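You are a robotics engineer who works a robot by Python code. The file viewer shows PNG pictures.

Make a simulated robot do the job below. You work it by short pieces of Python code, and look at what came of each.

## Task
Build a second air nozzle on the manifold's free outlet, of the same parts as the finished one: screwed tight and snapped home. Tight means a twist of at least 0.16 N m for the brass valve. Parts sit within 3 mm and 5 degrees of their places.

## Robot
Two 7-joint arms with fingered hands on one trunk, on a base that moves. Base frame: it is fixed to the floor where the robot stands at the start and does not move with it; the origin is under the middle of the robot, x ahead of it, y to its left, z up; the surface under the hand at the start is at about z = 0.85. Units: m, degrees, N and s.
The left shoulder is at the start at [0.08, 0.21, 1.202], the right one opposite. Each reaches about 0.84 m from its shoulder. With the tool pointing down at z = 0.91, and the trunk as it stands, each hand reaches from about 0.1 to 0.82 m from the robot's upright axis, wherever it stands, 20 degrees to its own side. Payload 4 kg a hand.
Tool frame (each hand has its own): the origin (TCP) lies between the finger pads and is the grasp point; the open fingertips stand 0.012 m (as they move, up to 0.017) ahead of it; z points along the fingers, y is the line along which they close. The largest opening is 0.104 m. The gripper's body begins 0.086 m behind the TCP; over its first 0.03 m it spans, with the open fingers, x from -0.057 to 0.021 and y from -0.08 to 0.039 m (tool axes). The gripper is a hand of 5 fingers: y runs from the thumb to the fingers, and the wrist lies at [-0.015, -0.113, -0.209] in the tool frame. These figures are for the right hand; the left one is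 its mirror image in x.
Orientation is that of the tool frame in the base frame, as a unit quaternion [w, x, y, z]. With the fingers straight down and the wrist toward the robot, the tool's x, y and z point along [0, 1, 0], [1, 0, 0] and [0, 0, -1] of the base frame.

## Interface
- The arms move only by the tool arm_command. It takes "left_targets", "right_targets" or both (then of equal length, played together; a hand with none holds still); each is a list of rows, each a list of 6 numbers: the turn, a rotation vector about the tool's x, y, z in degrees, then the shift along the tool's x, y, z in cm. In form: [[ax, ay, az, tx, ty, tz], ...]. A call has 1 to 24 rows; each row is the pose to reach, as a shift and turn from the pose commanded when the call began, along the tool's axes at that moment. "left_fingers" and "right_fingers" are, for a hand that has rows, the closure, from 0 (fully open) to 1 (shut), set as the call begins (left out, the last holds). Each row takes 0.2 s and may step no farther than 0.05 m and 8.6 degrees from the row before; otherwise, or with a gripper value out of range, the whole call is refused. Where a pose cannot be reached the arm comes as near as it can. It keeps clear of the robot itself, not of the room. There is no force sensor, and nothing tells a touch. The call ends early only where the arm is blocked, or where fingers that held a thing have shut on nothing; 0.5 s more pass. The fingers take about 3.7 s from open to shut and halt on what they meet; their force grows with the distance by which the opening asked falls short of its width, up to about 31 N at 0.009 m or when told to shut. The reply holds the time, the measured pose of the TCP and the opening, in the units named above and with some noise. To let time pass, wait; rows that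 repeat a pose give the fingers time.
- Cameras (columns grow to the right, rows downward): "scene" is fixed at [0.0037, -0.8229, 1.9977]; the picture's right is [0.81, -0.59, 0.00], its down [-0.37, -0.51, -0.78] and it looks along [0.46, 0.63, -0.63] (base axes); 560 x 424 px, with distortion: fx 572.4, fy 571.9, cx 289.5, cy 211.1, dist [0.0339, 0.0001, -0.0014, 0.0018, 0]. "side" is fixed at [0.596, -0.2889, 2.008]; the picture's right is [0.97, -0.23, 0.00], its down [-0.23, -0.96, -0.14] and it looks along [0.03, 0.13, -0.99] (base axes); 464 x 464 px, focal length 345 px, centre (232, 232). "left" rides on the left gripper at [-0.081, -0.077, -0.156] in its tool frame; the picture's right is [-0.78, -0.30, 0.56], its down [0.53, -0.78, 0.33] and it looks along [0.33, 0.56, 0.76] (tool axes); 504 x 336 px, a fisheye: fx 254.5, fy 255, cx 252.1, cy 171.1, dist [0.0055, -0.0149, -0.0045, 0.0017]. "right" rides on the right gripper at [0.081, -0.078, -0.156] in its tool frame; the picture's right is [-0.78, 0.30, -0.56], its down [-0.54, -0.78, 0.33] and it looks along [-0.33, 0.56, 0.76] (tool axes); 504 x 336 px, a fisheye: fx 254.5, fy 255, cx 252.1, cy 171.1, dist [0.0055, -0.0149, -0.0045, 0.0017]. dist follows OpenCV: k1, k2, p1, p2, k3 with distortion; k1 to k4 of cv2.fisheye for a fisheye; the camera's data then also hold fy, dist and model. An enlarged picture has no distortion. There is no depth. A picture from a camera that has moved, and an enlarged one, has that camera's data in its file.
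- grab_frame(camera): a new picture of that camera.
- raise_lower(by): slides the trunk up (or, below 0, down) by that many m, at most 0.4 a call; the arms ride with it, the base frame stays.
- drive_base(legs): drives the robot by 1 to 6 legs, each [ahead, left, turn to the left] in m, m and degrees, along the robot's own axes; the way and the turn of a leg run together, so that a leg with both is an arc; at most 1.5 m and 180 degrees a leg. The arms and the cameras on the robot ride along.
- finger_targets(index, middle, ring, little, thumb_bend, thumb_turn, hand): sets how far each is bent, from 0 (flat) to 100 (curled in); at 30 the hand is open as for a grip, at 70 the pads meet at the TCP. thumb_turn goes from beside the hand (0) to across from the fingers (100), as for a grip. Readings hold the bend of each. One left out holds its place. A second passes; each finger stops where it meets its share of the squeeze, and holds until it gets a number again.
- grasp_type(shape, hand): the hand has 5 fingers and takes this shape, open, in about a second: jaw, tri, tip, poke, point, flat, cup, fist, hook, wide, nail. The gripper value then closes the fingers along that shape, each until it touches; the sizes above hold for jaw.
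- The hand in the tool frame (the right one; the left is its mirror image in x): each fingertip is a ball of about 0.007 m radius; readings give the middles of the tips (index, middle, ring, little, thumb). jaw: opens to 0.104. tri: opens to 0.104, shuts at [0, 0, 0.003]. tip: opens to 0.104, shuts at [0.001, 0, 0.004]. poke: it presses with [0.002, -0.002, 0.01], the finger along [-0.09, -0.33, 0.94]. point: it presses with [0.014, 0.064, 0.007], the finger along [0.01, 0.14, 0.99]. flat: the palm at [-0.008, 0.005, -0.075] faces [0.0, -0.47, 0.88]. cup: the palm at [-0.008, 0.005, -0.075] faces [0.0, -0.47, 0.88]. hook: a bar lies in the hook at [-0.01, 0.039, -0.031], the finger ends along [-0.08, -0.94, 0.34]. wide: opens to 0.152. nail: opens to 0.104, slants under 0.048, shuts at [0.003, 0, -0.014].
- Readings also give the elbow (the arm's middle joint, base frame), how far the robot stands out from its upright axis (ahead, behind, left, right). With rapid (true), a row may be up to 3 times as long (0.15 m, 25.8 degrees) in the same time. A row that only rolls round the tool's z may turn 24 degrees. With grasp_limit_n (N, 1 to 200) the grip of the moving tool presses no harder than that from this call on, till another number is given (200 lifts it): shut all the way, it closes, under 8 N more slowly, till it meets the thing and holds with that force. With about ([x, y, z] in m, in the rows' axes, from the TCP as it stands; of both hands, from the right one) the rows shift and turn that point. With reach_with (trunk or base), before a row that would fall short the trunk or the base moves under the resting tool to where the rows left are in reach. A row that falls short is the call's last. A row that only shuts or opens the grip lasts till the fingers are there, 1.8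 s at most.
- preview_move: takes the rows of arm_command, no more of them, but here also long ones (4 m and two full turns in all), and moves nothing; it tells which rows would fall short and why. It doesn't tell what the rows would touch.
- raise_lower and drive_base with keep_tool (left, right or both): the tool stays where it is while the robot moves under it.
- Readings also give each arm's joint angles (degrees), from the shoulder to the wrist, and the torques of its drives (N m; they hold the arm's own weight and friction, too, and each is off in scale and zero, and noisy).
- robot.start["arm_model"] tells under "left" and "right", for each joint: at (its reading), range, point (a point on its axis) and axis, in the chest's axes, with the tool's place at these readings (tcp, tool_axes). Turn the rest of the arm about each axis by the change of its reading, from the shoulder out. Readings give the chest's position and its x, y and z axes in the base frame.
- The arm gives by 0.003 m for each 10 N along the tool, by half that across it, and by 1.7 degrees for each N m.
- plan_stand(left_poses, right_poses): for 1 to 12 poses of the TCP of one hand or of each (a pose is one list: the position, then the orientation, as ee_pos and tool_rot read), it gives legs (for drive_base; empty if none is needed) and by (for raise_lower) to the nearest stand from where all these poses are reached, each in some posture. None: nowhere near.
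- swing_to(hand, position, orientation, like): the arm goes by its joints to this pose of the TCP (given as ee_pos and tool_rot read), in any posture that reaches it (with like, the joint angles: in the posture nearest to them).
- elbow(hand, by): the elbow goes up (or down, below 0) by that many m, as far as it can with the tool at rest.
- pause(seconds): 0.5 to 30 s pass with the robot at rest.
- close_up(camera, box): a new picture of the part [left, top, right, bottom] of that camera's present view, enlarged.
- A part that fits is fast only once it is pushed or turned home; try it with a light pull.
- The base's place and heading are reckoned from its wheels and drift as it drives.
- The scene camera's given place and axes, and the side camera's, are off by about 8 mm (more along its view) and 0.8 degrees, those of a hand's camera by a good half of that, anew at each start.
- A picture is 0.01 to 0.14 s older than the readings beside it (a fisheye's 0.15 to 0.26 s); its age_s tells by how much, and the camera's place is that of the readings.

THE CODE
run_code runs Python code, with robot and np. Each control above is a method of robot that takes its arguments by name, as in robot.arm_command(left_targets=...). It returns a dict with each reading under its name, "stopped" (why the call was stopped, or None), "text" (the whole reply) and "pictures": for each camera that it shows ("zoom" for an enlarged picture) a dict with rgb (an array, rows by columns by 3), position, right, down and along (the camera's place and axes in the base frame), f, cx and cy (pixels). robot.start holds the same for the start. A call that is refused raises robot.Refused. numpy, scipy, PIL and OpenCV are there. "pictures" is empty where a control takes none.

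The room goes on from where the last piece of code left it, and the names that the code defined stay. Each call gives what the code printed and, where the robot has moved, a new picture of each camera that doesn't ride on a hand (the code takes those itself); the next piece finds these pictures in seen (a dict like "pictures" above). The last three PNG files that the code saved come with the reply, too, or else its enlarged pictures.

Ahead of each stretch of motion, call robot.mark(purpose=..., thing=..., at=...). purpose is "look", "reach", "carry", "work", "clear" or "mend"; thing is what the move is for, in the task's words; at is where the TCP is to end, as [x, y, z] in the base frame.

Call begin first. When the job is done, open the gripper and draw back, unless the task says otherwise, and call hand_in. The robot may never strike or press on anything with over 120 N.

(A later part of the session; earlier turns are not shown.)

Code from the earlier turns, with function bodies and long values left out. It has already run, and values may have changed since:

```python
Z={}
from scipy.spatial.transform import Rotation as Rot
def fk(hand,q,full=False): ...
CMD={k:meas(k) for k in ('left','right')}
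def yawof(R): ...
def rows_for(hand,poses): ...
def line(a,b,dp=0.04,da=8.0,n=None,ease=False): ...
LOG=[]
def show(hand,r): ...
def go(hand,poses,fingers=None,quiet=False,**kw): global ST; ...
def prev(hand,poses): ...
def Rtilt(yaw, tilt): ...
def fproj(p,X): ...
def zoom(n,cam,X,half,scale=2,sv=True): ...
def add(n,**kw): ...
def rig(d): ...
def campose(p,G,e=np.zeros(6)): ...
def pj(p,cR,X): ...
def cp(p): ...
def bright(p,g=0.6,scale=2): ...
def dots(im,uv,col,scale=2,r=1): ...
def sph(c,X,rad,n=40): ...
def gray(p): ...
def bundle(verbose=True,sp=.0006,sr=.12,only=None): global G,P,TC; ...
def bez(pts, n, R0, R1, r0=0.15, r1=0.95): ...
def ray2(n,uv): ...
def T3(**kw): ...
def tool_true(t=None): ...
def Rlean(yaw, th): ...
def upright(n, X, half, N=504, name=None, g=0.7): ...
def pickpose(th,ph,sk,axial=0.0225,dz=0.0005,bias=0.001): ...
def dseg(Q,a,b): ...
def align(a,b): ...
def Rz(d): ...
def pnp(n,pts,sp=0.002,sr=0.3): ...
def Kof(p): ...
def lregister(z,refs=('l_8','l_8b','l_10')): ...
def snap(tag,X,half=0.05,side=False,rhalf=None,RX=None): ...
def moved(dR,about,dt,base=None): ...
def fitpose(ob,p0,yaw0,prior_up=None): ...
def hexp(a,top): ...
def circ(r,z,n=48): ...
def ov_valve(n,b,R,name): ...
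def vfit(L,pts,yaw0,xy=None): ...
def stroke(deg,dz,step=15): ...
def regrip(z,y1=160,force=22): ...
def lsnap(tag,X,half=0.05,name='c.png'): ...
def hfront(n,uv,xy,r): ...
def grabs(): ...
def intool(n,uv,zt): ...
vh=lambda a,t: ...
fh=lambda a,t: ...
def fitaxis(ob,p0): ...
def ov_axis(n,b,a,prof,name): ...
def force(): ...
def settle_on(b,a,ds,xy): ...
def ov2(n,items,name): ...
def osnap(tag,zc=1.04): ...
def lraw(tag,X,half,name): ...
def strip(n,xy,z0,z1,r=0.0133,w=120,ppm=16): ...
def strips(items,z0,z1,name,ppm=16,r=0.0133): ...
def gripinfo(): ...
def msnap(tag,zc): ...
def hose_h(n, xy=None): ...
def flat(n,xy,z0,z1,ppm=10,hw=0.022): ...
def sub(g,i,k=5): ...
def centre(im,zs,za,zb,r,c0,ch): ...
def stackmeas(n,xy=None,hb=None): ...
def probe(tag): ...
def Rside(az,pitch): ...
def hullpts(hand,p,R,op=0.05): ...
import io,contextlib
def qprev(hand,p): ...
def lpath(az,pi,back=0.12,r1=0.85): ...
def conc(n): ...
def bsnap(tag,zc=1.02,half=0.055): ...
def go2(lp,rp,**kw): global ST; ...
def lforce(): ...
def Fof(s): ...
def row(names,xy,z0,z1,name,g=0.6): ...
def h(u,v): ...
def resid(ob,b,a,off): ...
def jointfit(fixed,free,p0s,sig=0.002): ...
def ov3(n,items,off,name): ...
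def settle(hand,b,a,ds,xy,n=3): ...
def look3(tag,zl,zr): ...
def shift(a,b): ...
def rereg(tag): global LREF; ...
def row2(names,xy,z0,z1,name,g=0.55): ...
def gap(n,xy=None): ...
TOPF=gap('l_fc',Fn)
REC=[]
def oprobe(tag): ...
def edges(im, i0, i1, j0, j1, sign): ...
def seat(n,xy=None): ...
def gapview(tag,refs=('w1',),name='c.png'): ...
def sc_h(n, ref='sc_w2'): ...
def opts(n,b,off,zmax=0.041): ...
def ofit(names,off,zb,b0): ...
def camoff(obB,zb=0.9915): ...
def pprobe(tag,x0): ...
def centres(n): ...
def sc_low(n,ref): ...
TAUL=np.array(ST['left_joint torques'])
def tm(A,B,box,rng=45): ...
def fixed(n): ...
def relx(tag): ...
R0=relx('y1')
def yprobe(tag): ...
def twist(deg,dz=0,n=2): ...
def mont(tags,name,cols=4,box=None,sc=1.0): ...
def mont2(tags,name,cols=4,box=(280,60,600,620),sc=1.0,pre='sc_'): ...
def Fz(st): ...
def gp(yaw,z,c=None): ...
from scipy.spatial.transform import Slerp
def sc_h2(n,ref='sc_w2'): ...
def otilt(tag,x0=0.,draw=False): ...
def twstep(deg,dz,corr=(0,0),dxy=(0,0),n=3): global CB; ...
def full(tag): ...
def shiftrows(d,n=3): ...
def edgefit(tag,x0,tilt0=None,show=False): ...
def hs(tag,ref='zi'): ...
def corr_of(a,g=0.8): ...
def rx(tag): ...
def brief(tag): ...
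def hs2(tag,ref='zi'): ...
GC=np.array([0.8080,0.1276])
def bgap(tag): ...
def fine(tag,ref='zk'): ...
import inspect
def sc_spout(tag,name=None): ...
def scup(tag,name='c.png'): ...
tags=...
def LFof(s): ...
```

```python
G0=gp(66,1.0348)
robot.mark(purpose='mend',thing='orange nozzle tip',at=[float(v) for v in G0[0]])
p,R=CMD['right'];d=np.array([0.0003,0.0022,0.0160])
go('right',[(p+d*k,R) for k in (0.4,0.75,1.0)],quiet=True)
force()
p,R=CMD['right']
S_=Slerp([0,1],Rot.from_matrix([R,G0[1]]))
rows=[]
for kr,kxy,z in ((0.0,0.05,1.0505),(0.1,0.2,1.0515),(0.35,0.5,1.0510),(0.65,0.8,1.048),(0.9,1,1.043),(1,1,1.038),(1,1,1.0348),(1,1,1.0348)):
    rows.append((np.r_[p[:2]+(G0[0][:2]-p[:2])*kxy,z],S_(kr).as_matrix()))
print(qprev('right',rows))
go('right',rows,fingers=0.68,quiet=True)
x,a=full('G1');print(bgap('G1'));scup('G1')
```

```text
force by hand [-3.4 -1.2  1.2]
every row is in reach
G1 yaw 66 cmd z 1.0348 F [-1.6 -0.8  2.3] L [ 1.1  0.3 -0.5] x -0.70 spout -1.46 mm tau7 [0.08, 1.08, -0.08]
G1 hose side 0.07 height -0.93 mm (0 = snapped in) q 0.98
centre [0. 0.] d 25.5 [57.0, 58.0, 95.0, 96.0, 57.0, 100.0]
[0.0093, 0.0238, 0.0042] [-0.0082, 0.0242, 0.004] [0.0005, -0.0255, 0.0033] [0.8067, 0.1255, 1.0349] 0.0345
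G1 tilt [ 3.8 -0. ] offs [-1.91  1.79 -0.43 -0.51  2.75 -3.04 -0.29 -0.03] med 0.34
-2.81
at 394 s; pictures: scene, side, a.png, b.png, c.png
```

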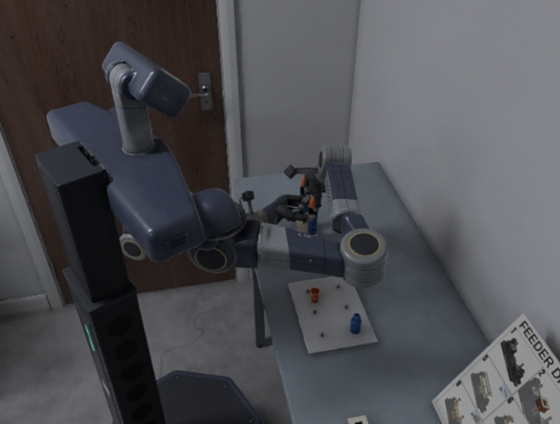

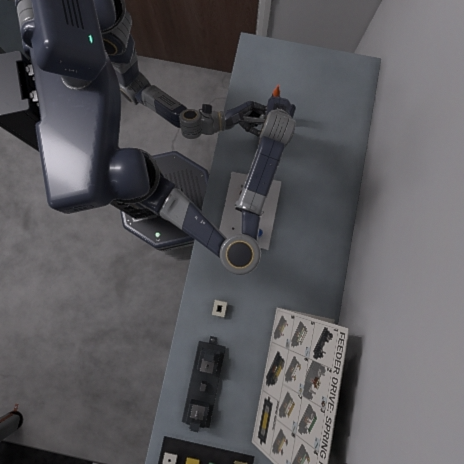

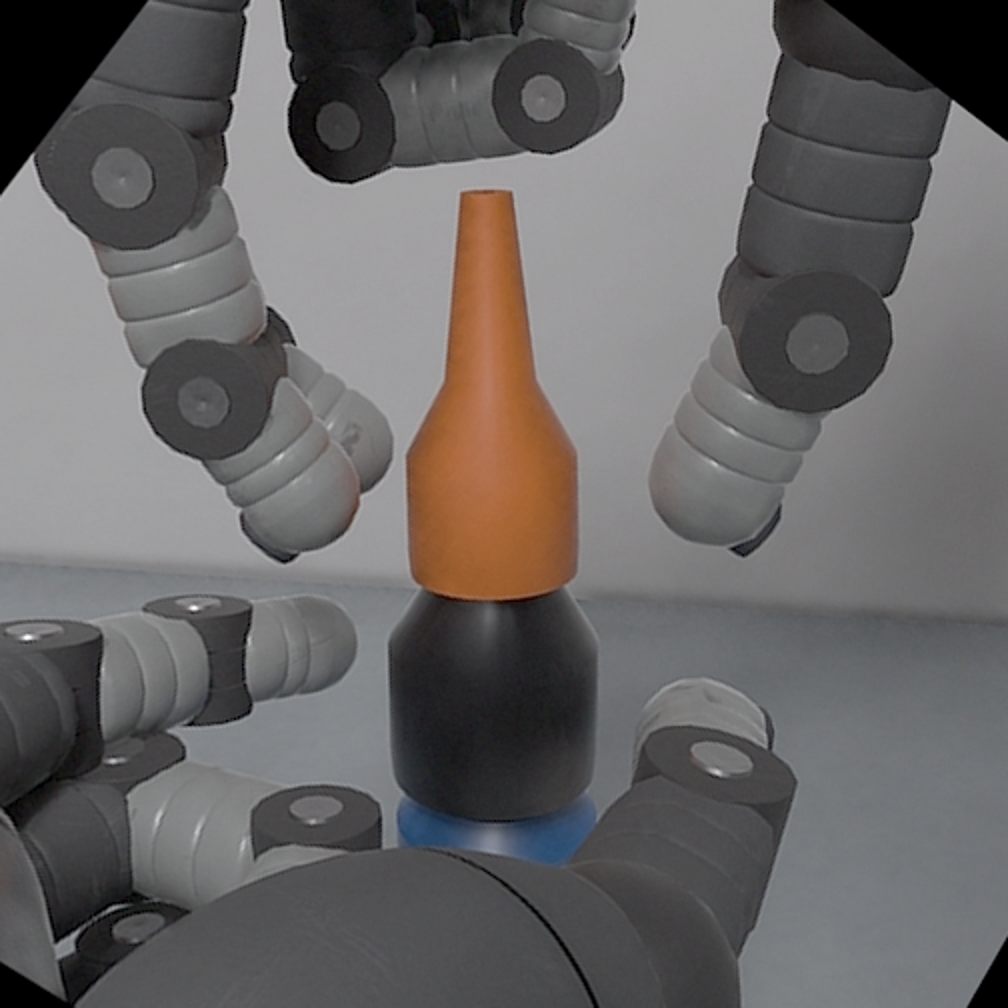

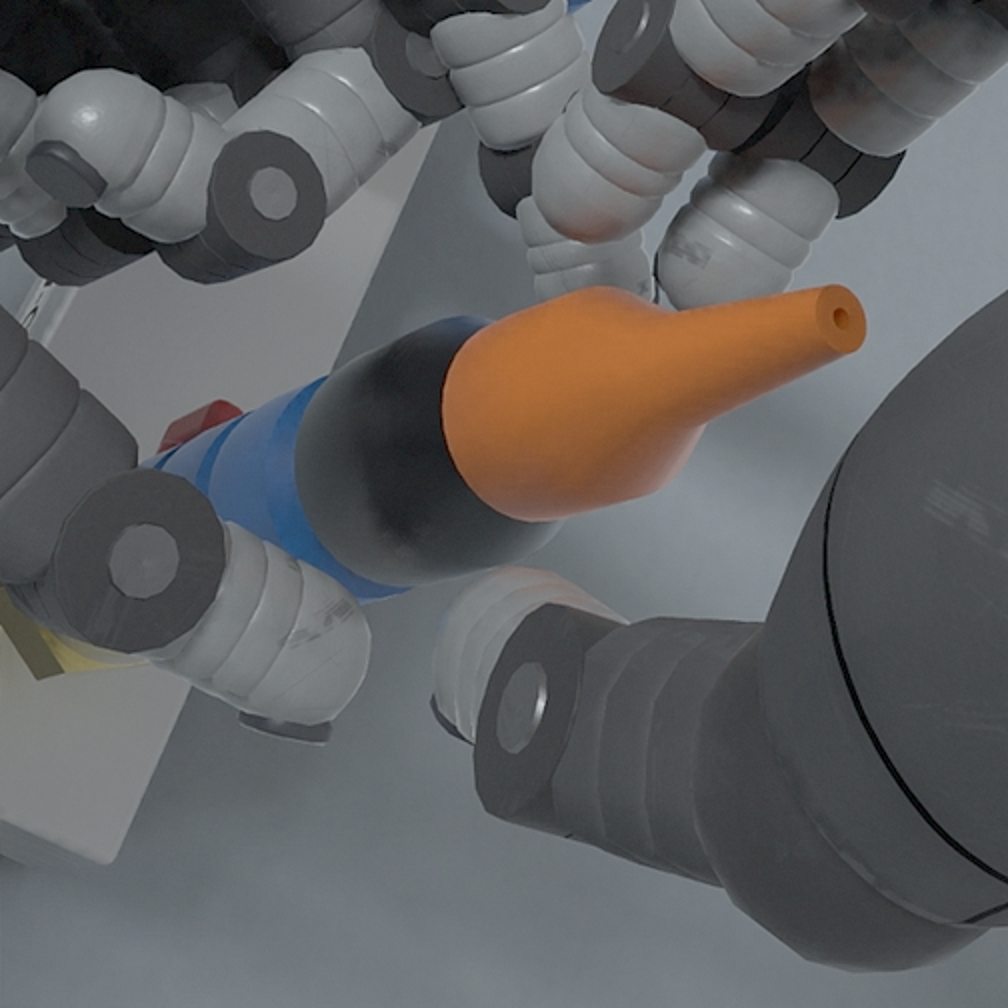

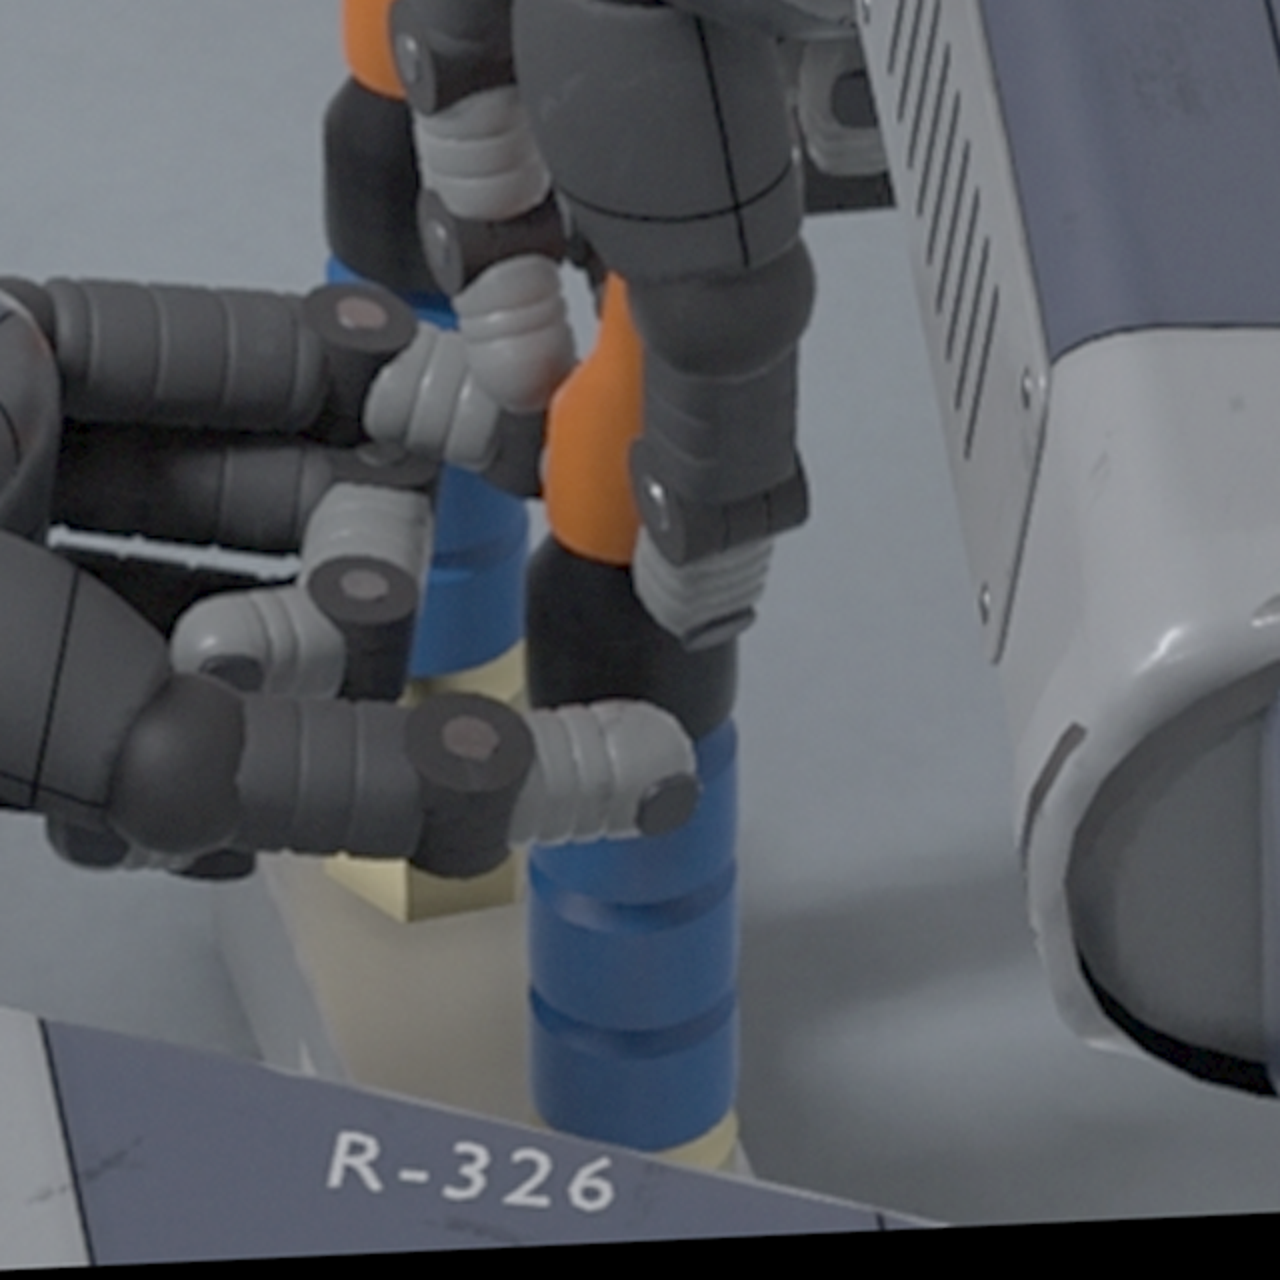

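```python
fine('G1')
pl,Rl=CMD['left'];pr,Rr=CMD['right']
lp=[(pl+[0,0,-d/1000],Rl) for d in (0,0,0,0,0.5,2.5,5,7,7)]
rp=[(pr+[0,0,-d/1000],Rr) for d in (0.3,0.6,0.9,1.2,1.4,1.6,1.6,1.6,1.6)]
robot.mark(purpose='mend',thing='blue hose and black adapter',at=[float(v) for v in lp[-1][0]])
go2(lp,rp,left_fingers=1.0,right_fingers=1.0,grasp_limit_n=20)
x,a=full('G2');scup('G2')
```

```text
G1 x by rim -0.47 by top -1.09 spout -0.64 W 311.1
t=397.4 left pos [0.8063 0.1309 1.0001] err_mm [-0.9 -0.3  4.1] rot_err [-0.1  -0.57 -0.17] yaw 47.8 open 0.0183 stopped None
   q [-22.0, -1.2, -32.0, 107.4, 108.1, 52.4, -28.0] tau [0.01, 2.09, 1.69, 4.88, -0.38, 0.42, -0.23] chest z 1.2013
t=397.4 right pos [0.8057 0.1251 1.0331] err_mm [-1.6 -1.4 -0.1] rot_err [-0.14 -0.09 -0.13] yaw 65.9 open 0.0137 stopped None
   q [43.6, 91.7, -82.7, 100.3, 98.8, -60.4, -10.1] tau [-0.83, 9.62, 6.1, 0.85, 0.48, 0.64, -0.05] chest z 1.2013
G2 yaw 66 cmd z 1.0332 F [-4.3 -2.   3.9] L [ 3.1  1.5 -4.7] x -0.01 spout -2.21 mm tau7 [0.48, 0.64, -0.05]
G2 hose side 0.13 height -0.72 mm (0 = snapped in) q 0.98
centre [0.3 2.5] d 14.9 [64.0, 65.0, 100.0, 100.0, 65.0, 100.0]
[0.0091, 0.0146, 0.0038] [-0.0084, 0.0146, 0.0042] [0.0002, -0.0124, 0.0026] [0.8057, 0.1251, 1.0331] 0.0137
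G2 tilt [1.01 1.5 ] offs [ 2.9   0.19 -0.85  0.99  3.71 -0.39 -0.15 -0.04] med 0.33
at 397 s; pictures: scene, side, a.png, b.png, c.png
```

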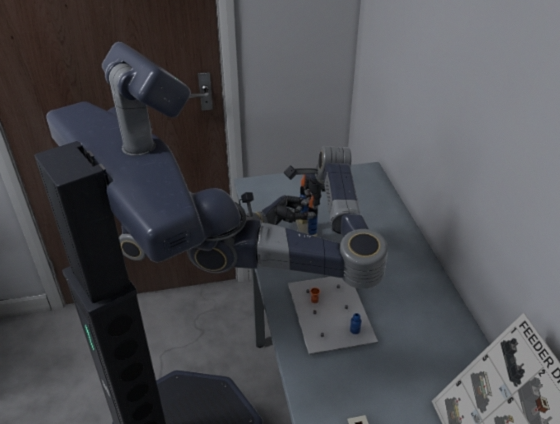

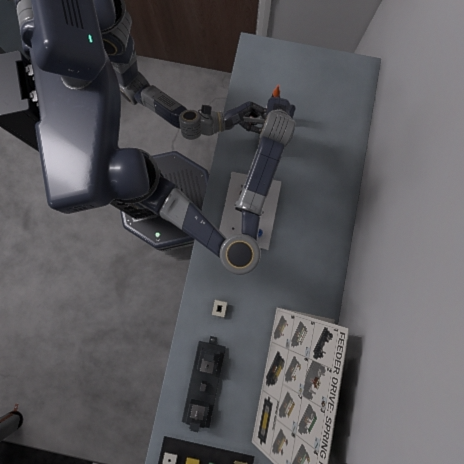

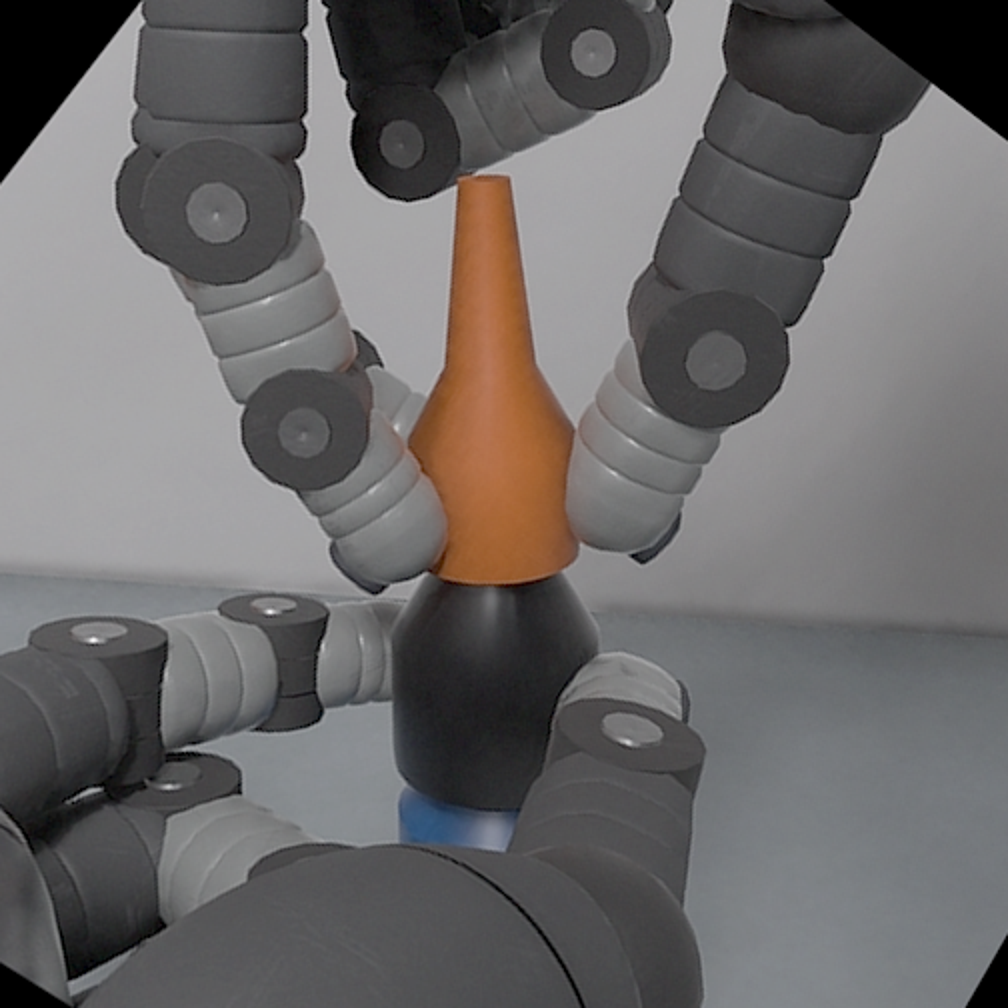

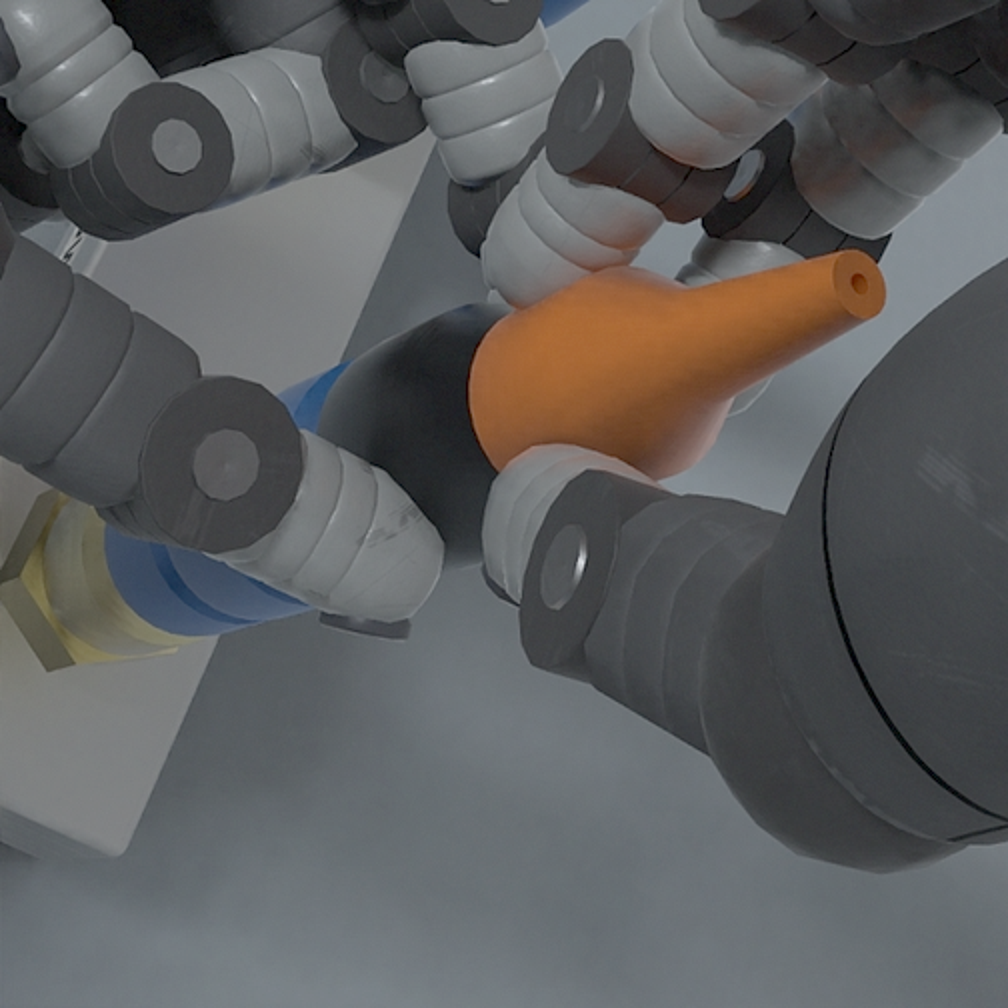

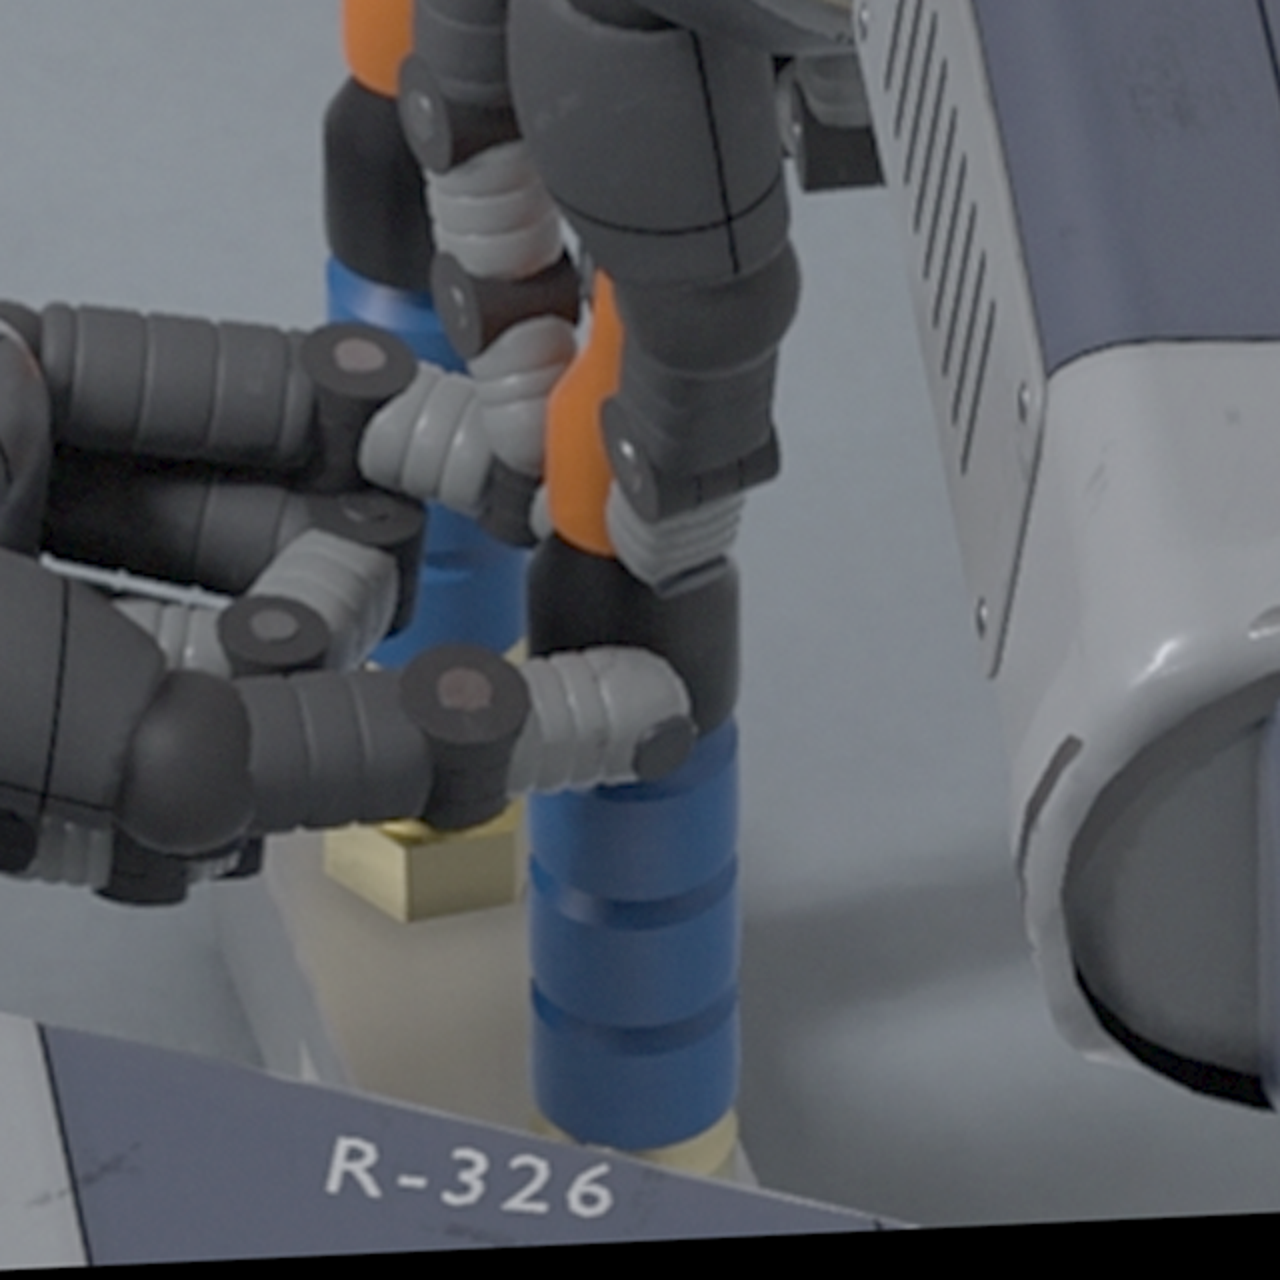

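```python
pl,Rl=CMD['left'];CB=np.r_[GC,1.026]
tw=[7,15,23,30,35,38,40,40,40];dz=[2,4,6,9,13,18,22,23,23]
rp=[moved(Rot.from_euler('z',a_,degrees=True).as_matrix(),CB,np.array([0,0,d/1000])) for a_,d in zip(tw,dz)]
lp=[(pl+np.array([-0.15*d,-0.05*d,-d])/1000,Rl) for d in (1.5,3,4.5,6,6.5,6.5,6.5,6.5,6.5)]
print(qprev('right',rp))
robot.mark(purpose='mend',thing='orange nozzle tip',at=[float(v) for v in rp[-1][0]])
go2(lp,rp)
x,a=full('G3');scup('G3');print(hs2('G3'))
```

```text
every row is in reach
t=399.9 left pos [0.8038 0.131  0.996 ] err_mm [-2.4  0.1  6.5] rot_err [-0.2  -0.63 -0.07] yaw 47.9 open 0.0188 stopped None
   q [-22.0, -1.6, -31.9, 106.4, 106.8, 51.8, -26.2] tau [-0.7, 0.06, 1.03, 2.89, 0.4, 0.71, -0.45] chest z 1.2026
t=399.9 right pos [0.8079 0.1268 1.0551] err_mm [-0.3  0.5 -1.1] rot_err [-0.02  0.11 -0.02] yaw 106.0 open 0.014 stopped None
   q [32.6, 88.1, -74.6, 79.2, 116.7, -85.1, -57.1] tau [-1.07, 10.95, 5.33, 0.69, 0.65, 0.67, -0.08] chest z 1.2026
G3 yaw 106 cmd z 1.0562 F [-2.7 -0.7  4. ] L [ 1.7  0.9 -9.4] x -4.41 spout 0.99 mm tau7 [0.65, 0.67, -0.08]
G3 hose side 0.15 height -0.35 mm (0 = snapped in) q 0.98
centre [-0.5  1.5] d 14.3 [65.0, 66.0, 100.0, 100.0, 65.0, 100.0]
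[0.0085, 0.0127, 0.0038] [-0.0095, 0.0127, 0.0027] [0.0, -0.0128, 0.0022] [0.8079, 0.1268, 1.0551] 0.014
G3 tilt [-6.8 32.1] offs [-142.33   28.44   48.57   -3.21   -7.56   37.96   -1.58   -0.16] med 3.90
(np.float64(0.18), np.float64(-0.32), 0.92)
at 400 s; pictures: scene, side, a.png, b.png, c.png
```

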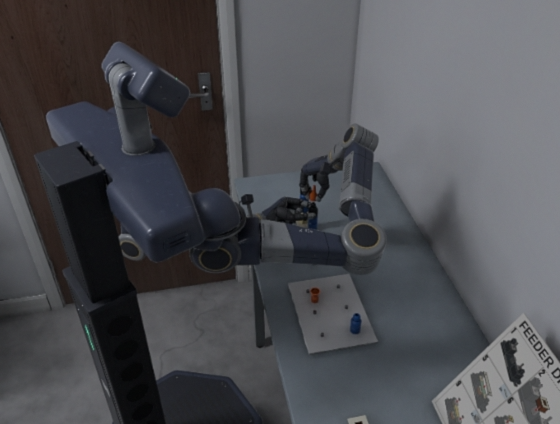

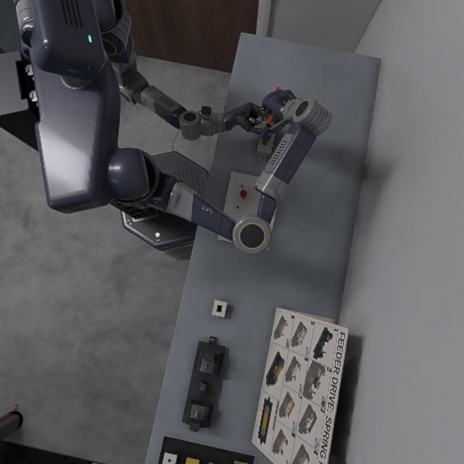

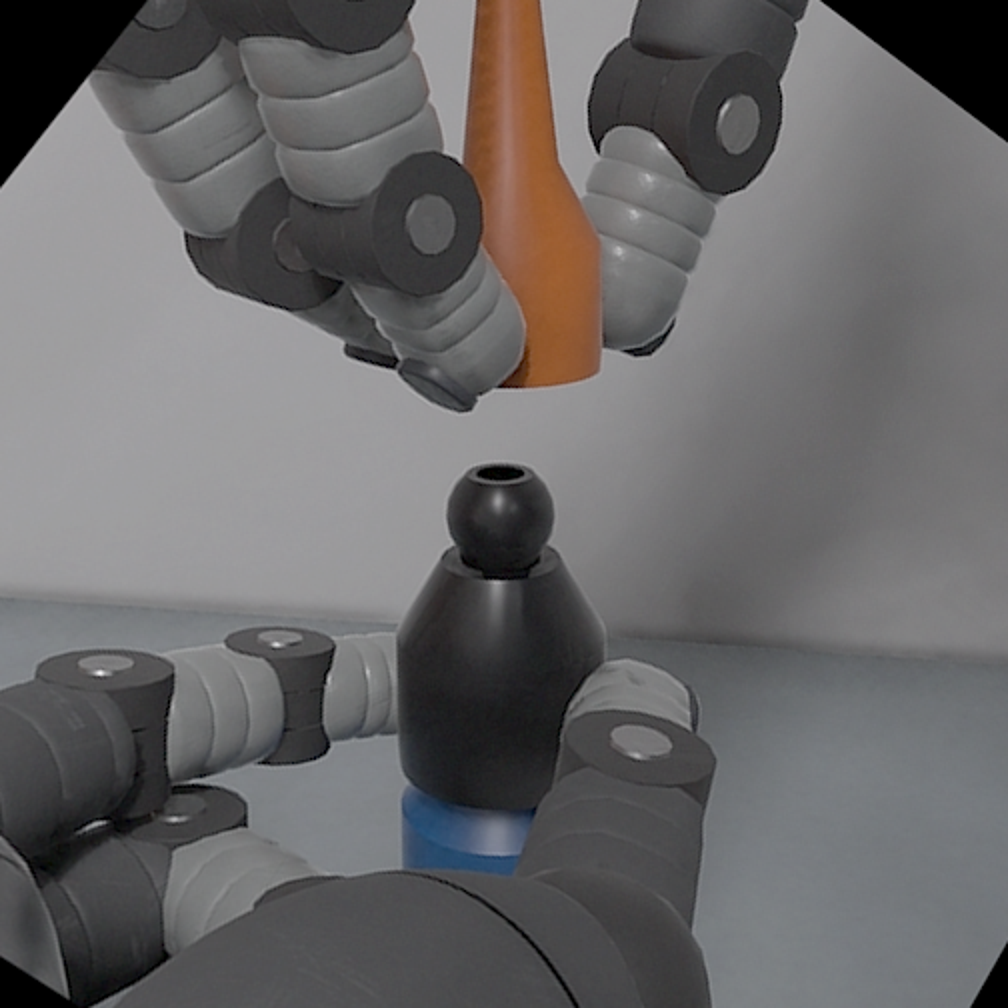

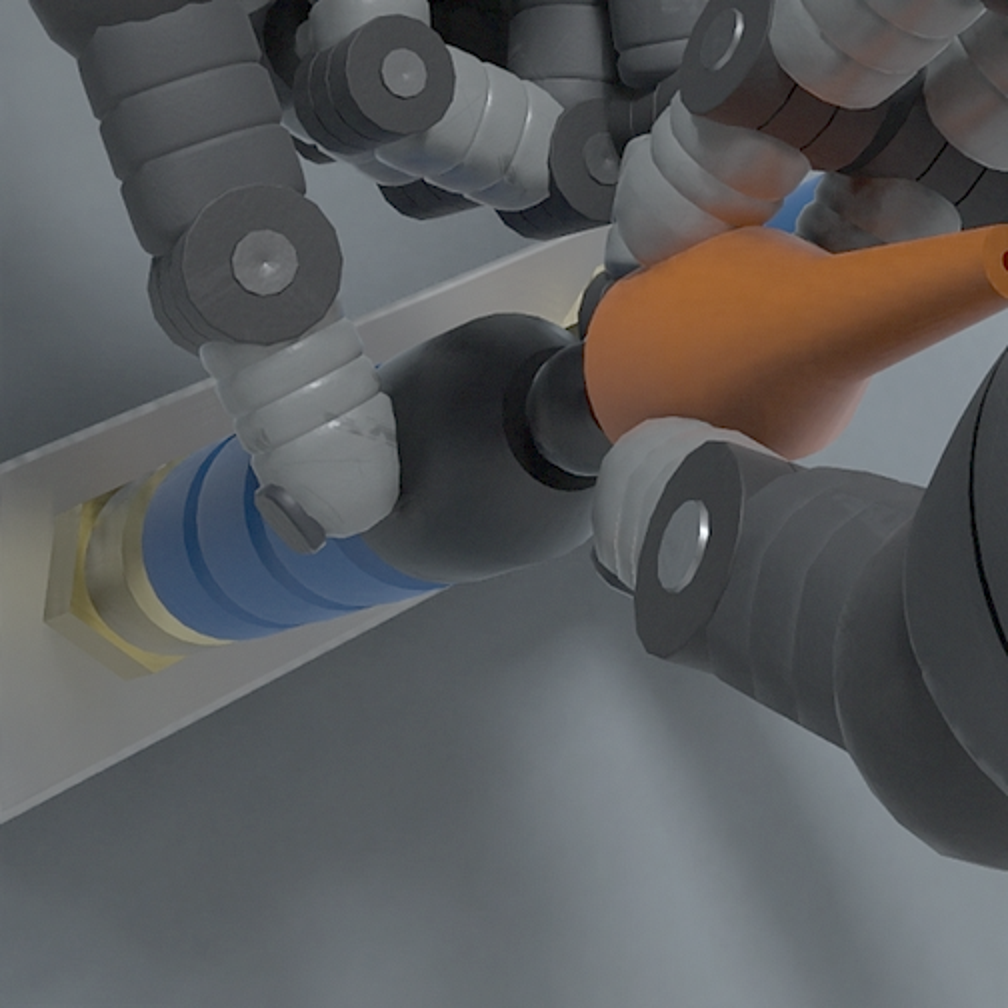

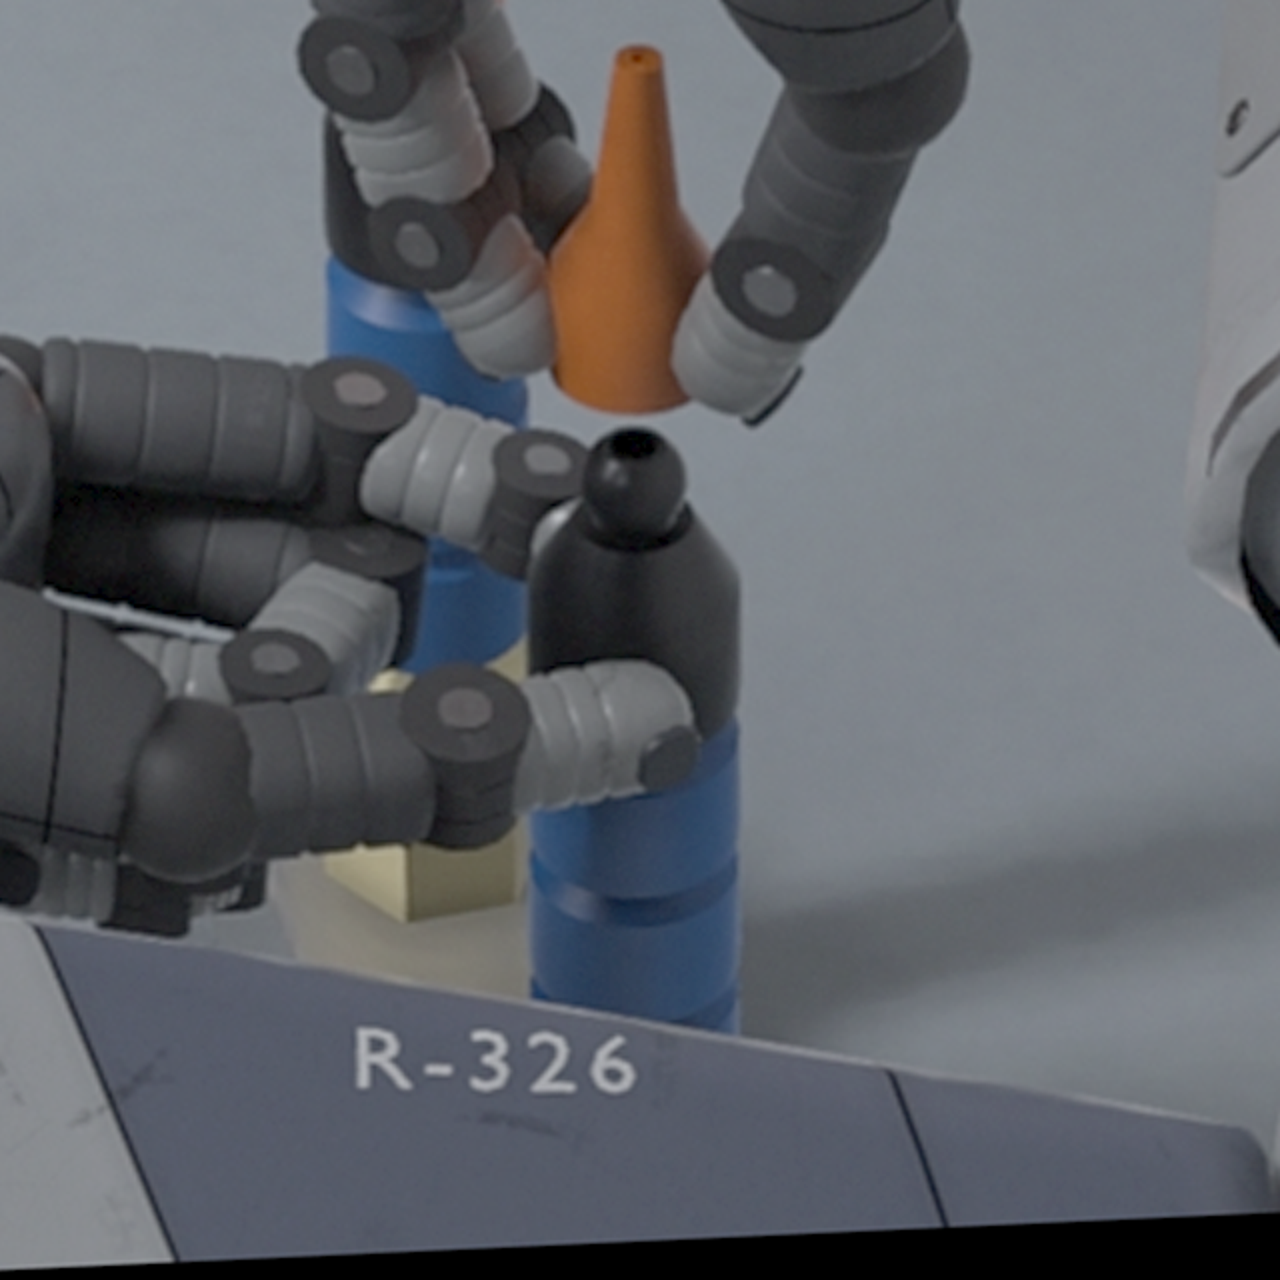

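```python
z=robot.close_up(camera='scene',box=[285,272,385,356])['pictures']['zoom'];bright(dict(z),0.7).save('a.png')
print([k for k in Z if 'tray' in k or 'man' in k or k.endswith('60') or k.endswith('60s')])
bright(Z['l_60s'],0.7).save('b.png')
for k in ('r_60','r_60s'):
    if k in Z: bright(Z[k],0.7).save('c.png')
```

```text
['sc_man', 'sc_tray', 'si_tray', 'si_man', 'l_tray', 'l_man', 'r_tray', 'l_60s', 'r_60', 'l_60', 'sc_tray9']
at 400 s; pictures: a.png, b.png, c.png
```

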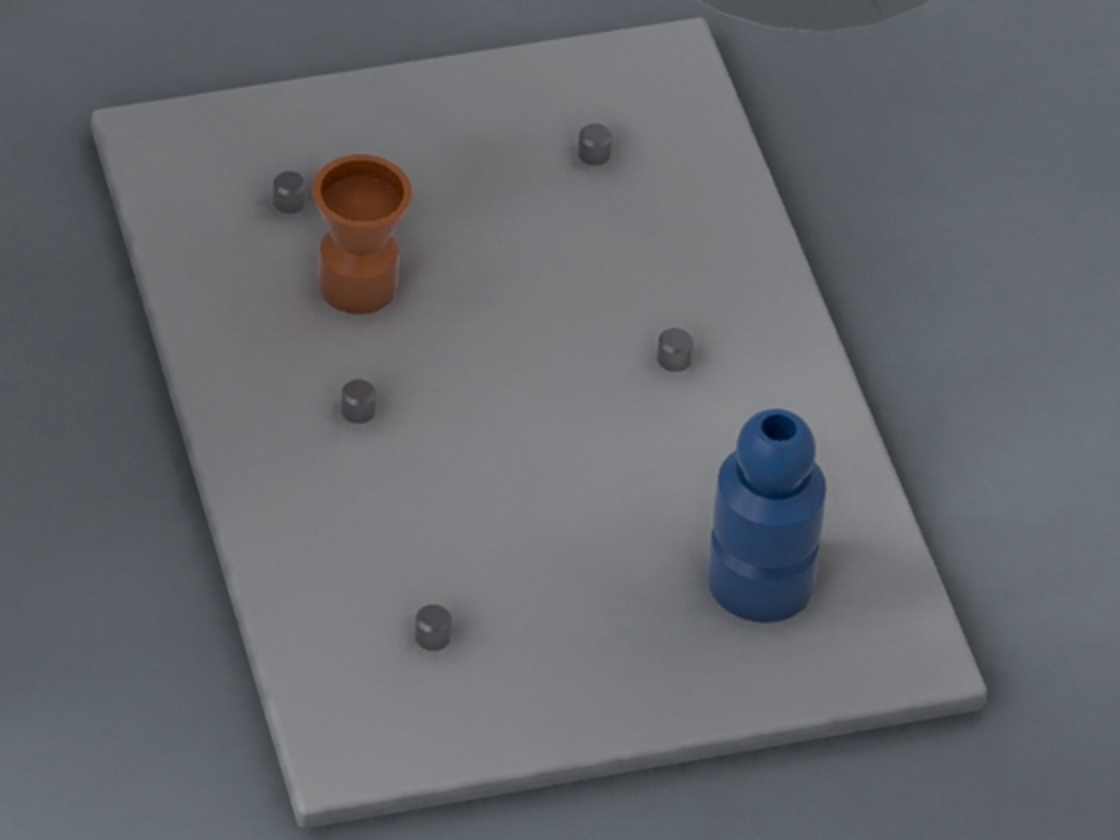

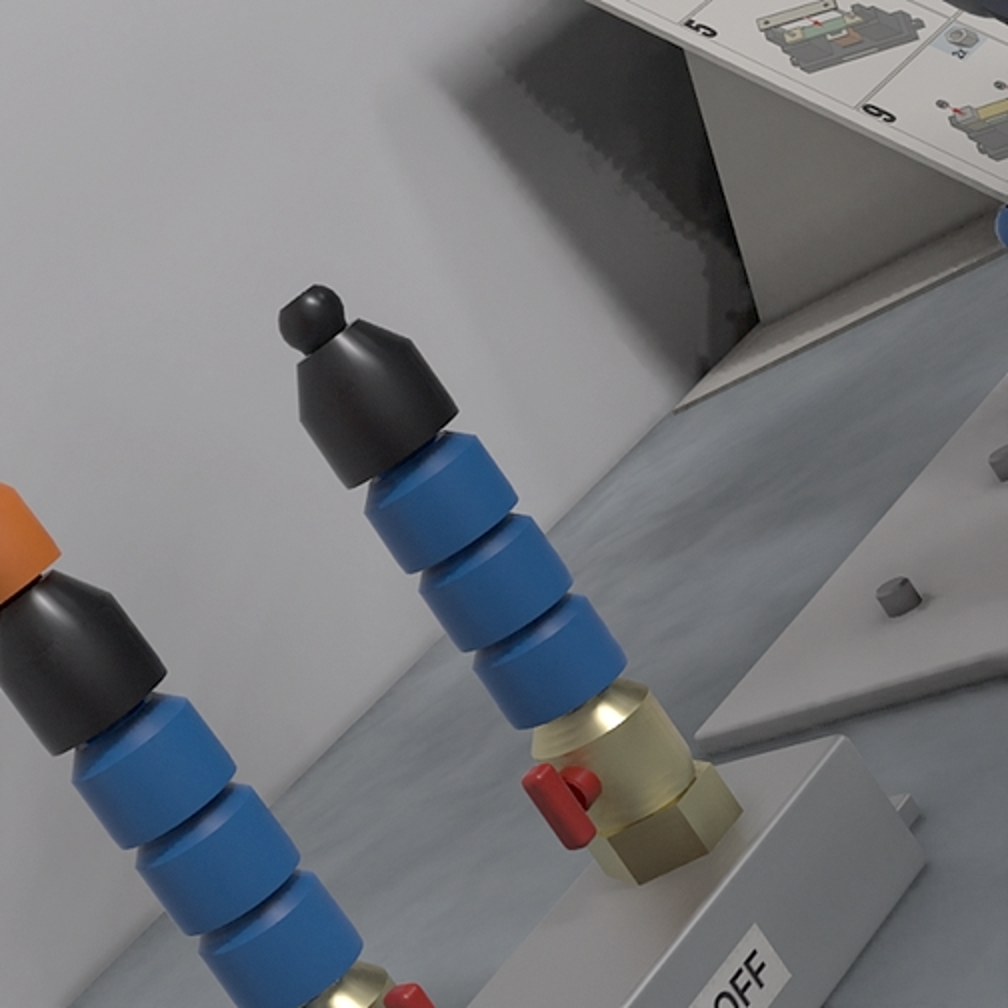

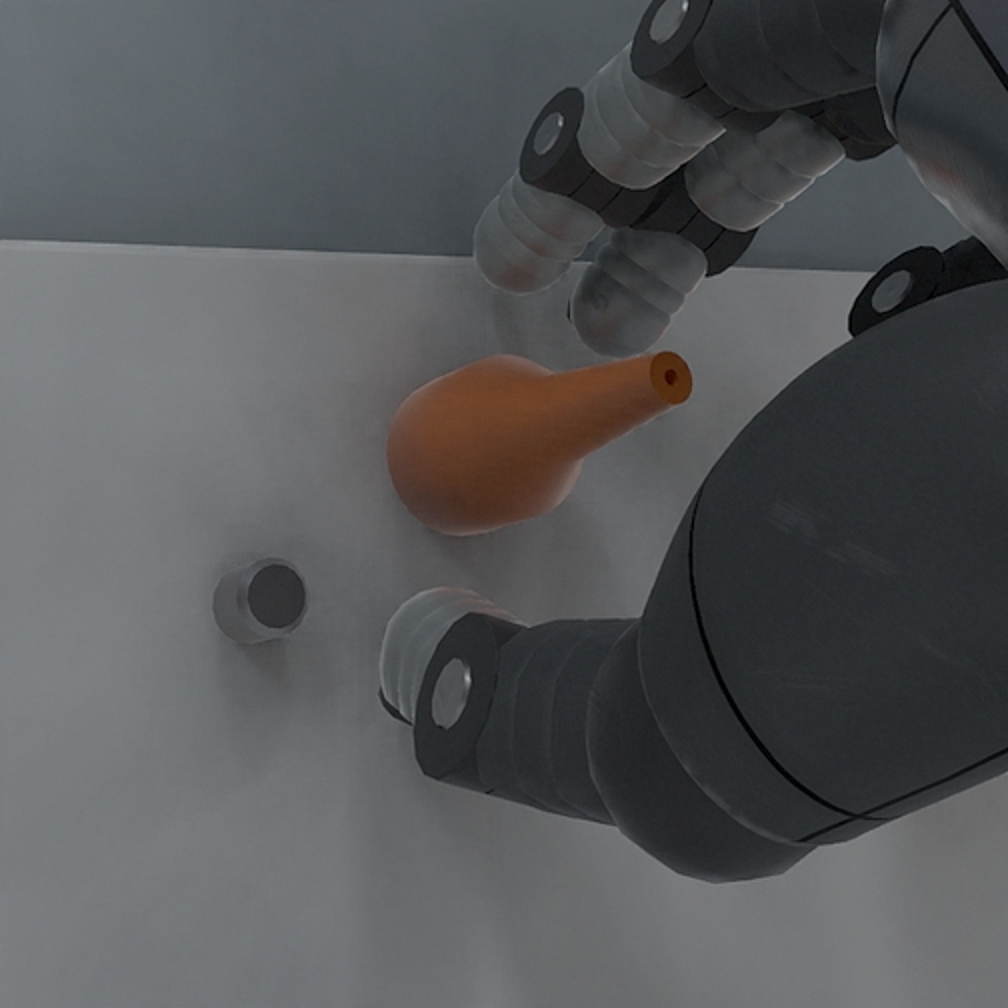

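```python
bright(Z['sc_tray'],0.7).save('a.png');bright(Z['sc_tray9'],0.7).save('b.png');bright(Z['sc_man'],0.7).save('c.png');print(Z['sc_tray9'].get('t'))
```

```text
290.8
at 400 s; pictures: a.png, b.png, c.png
```

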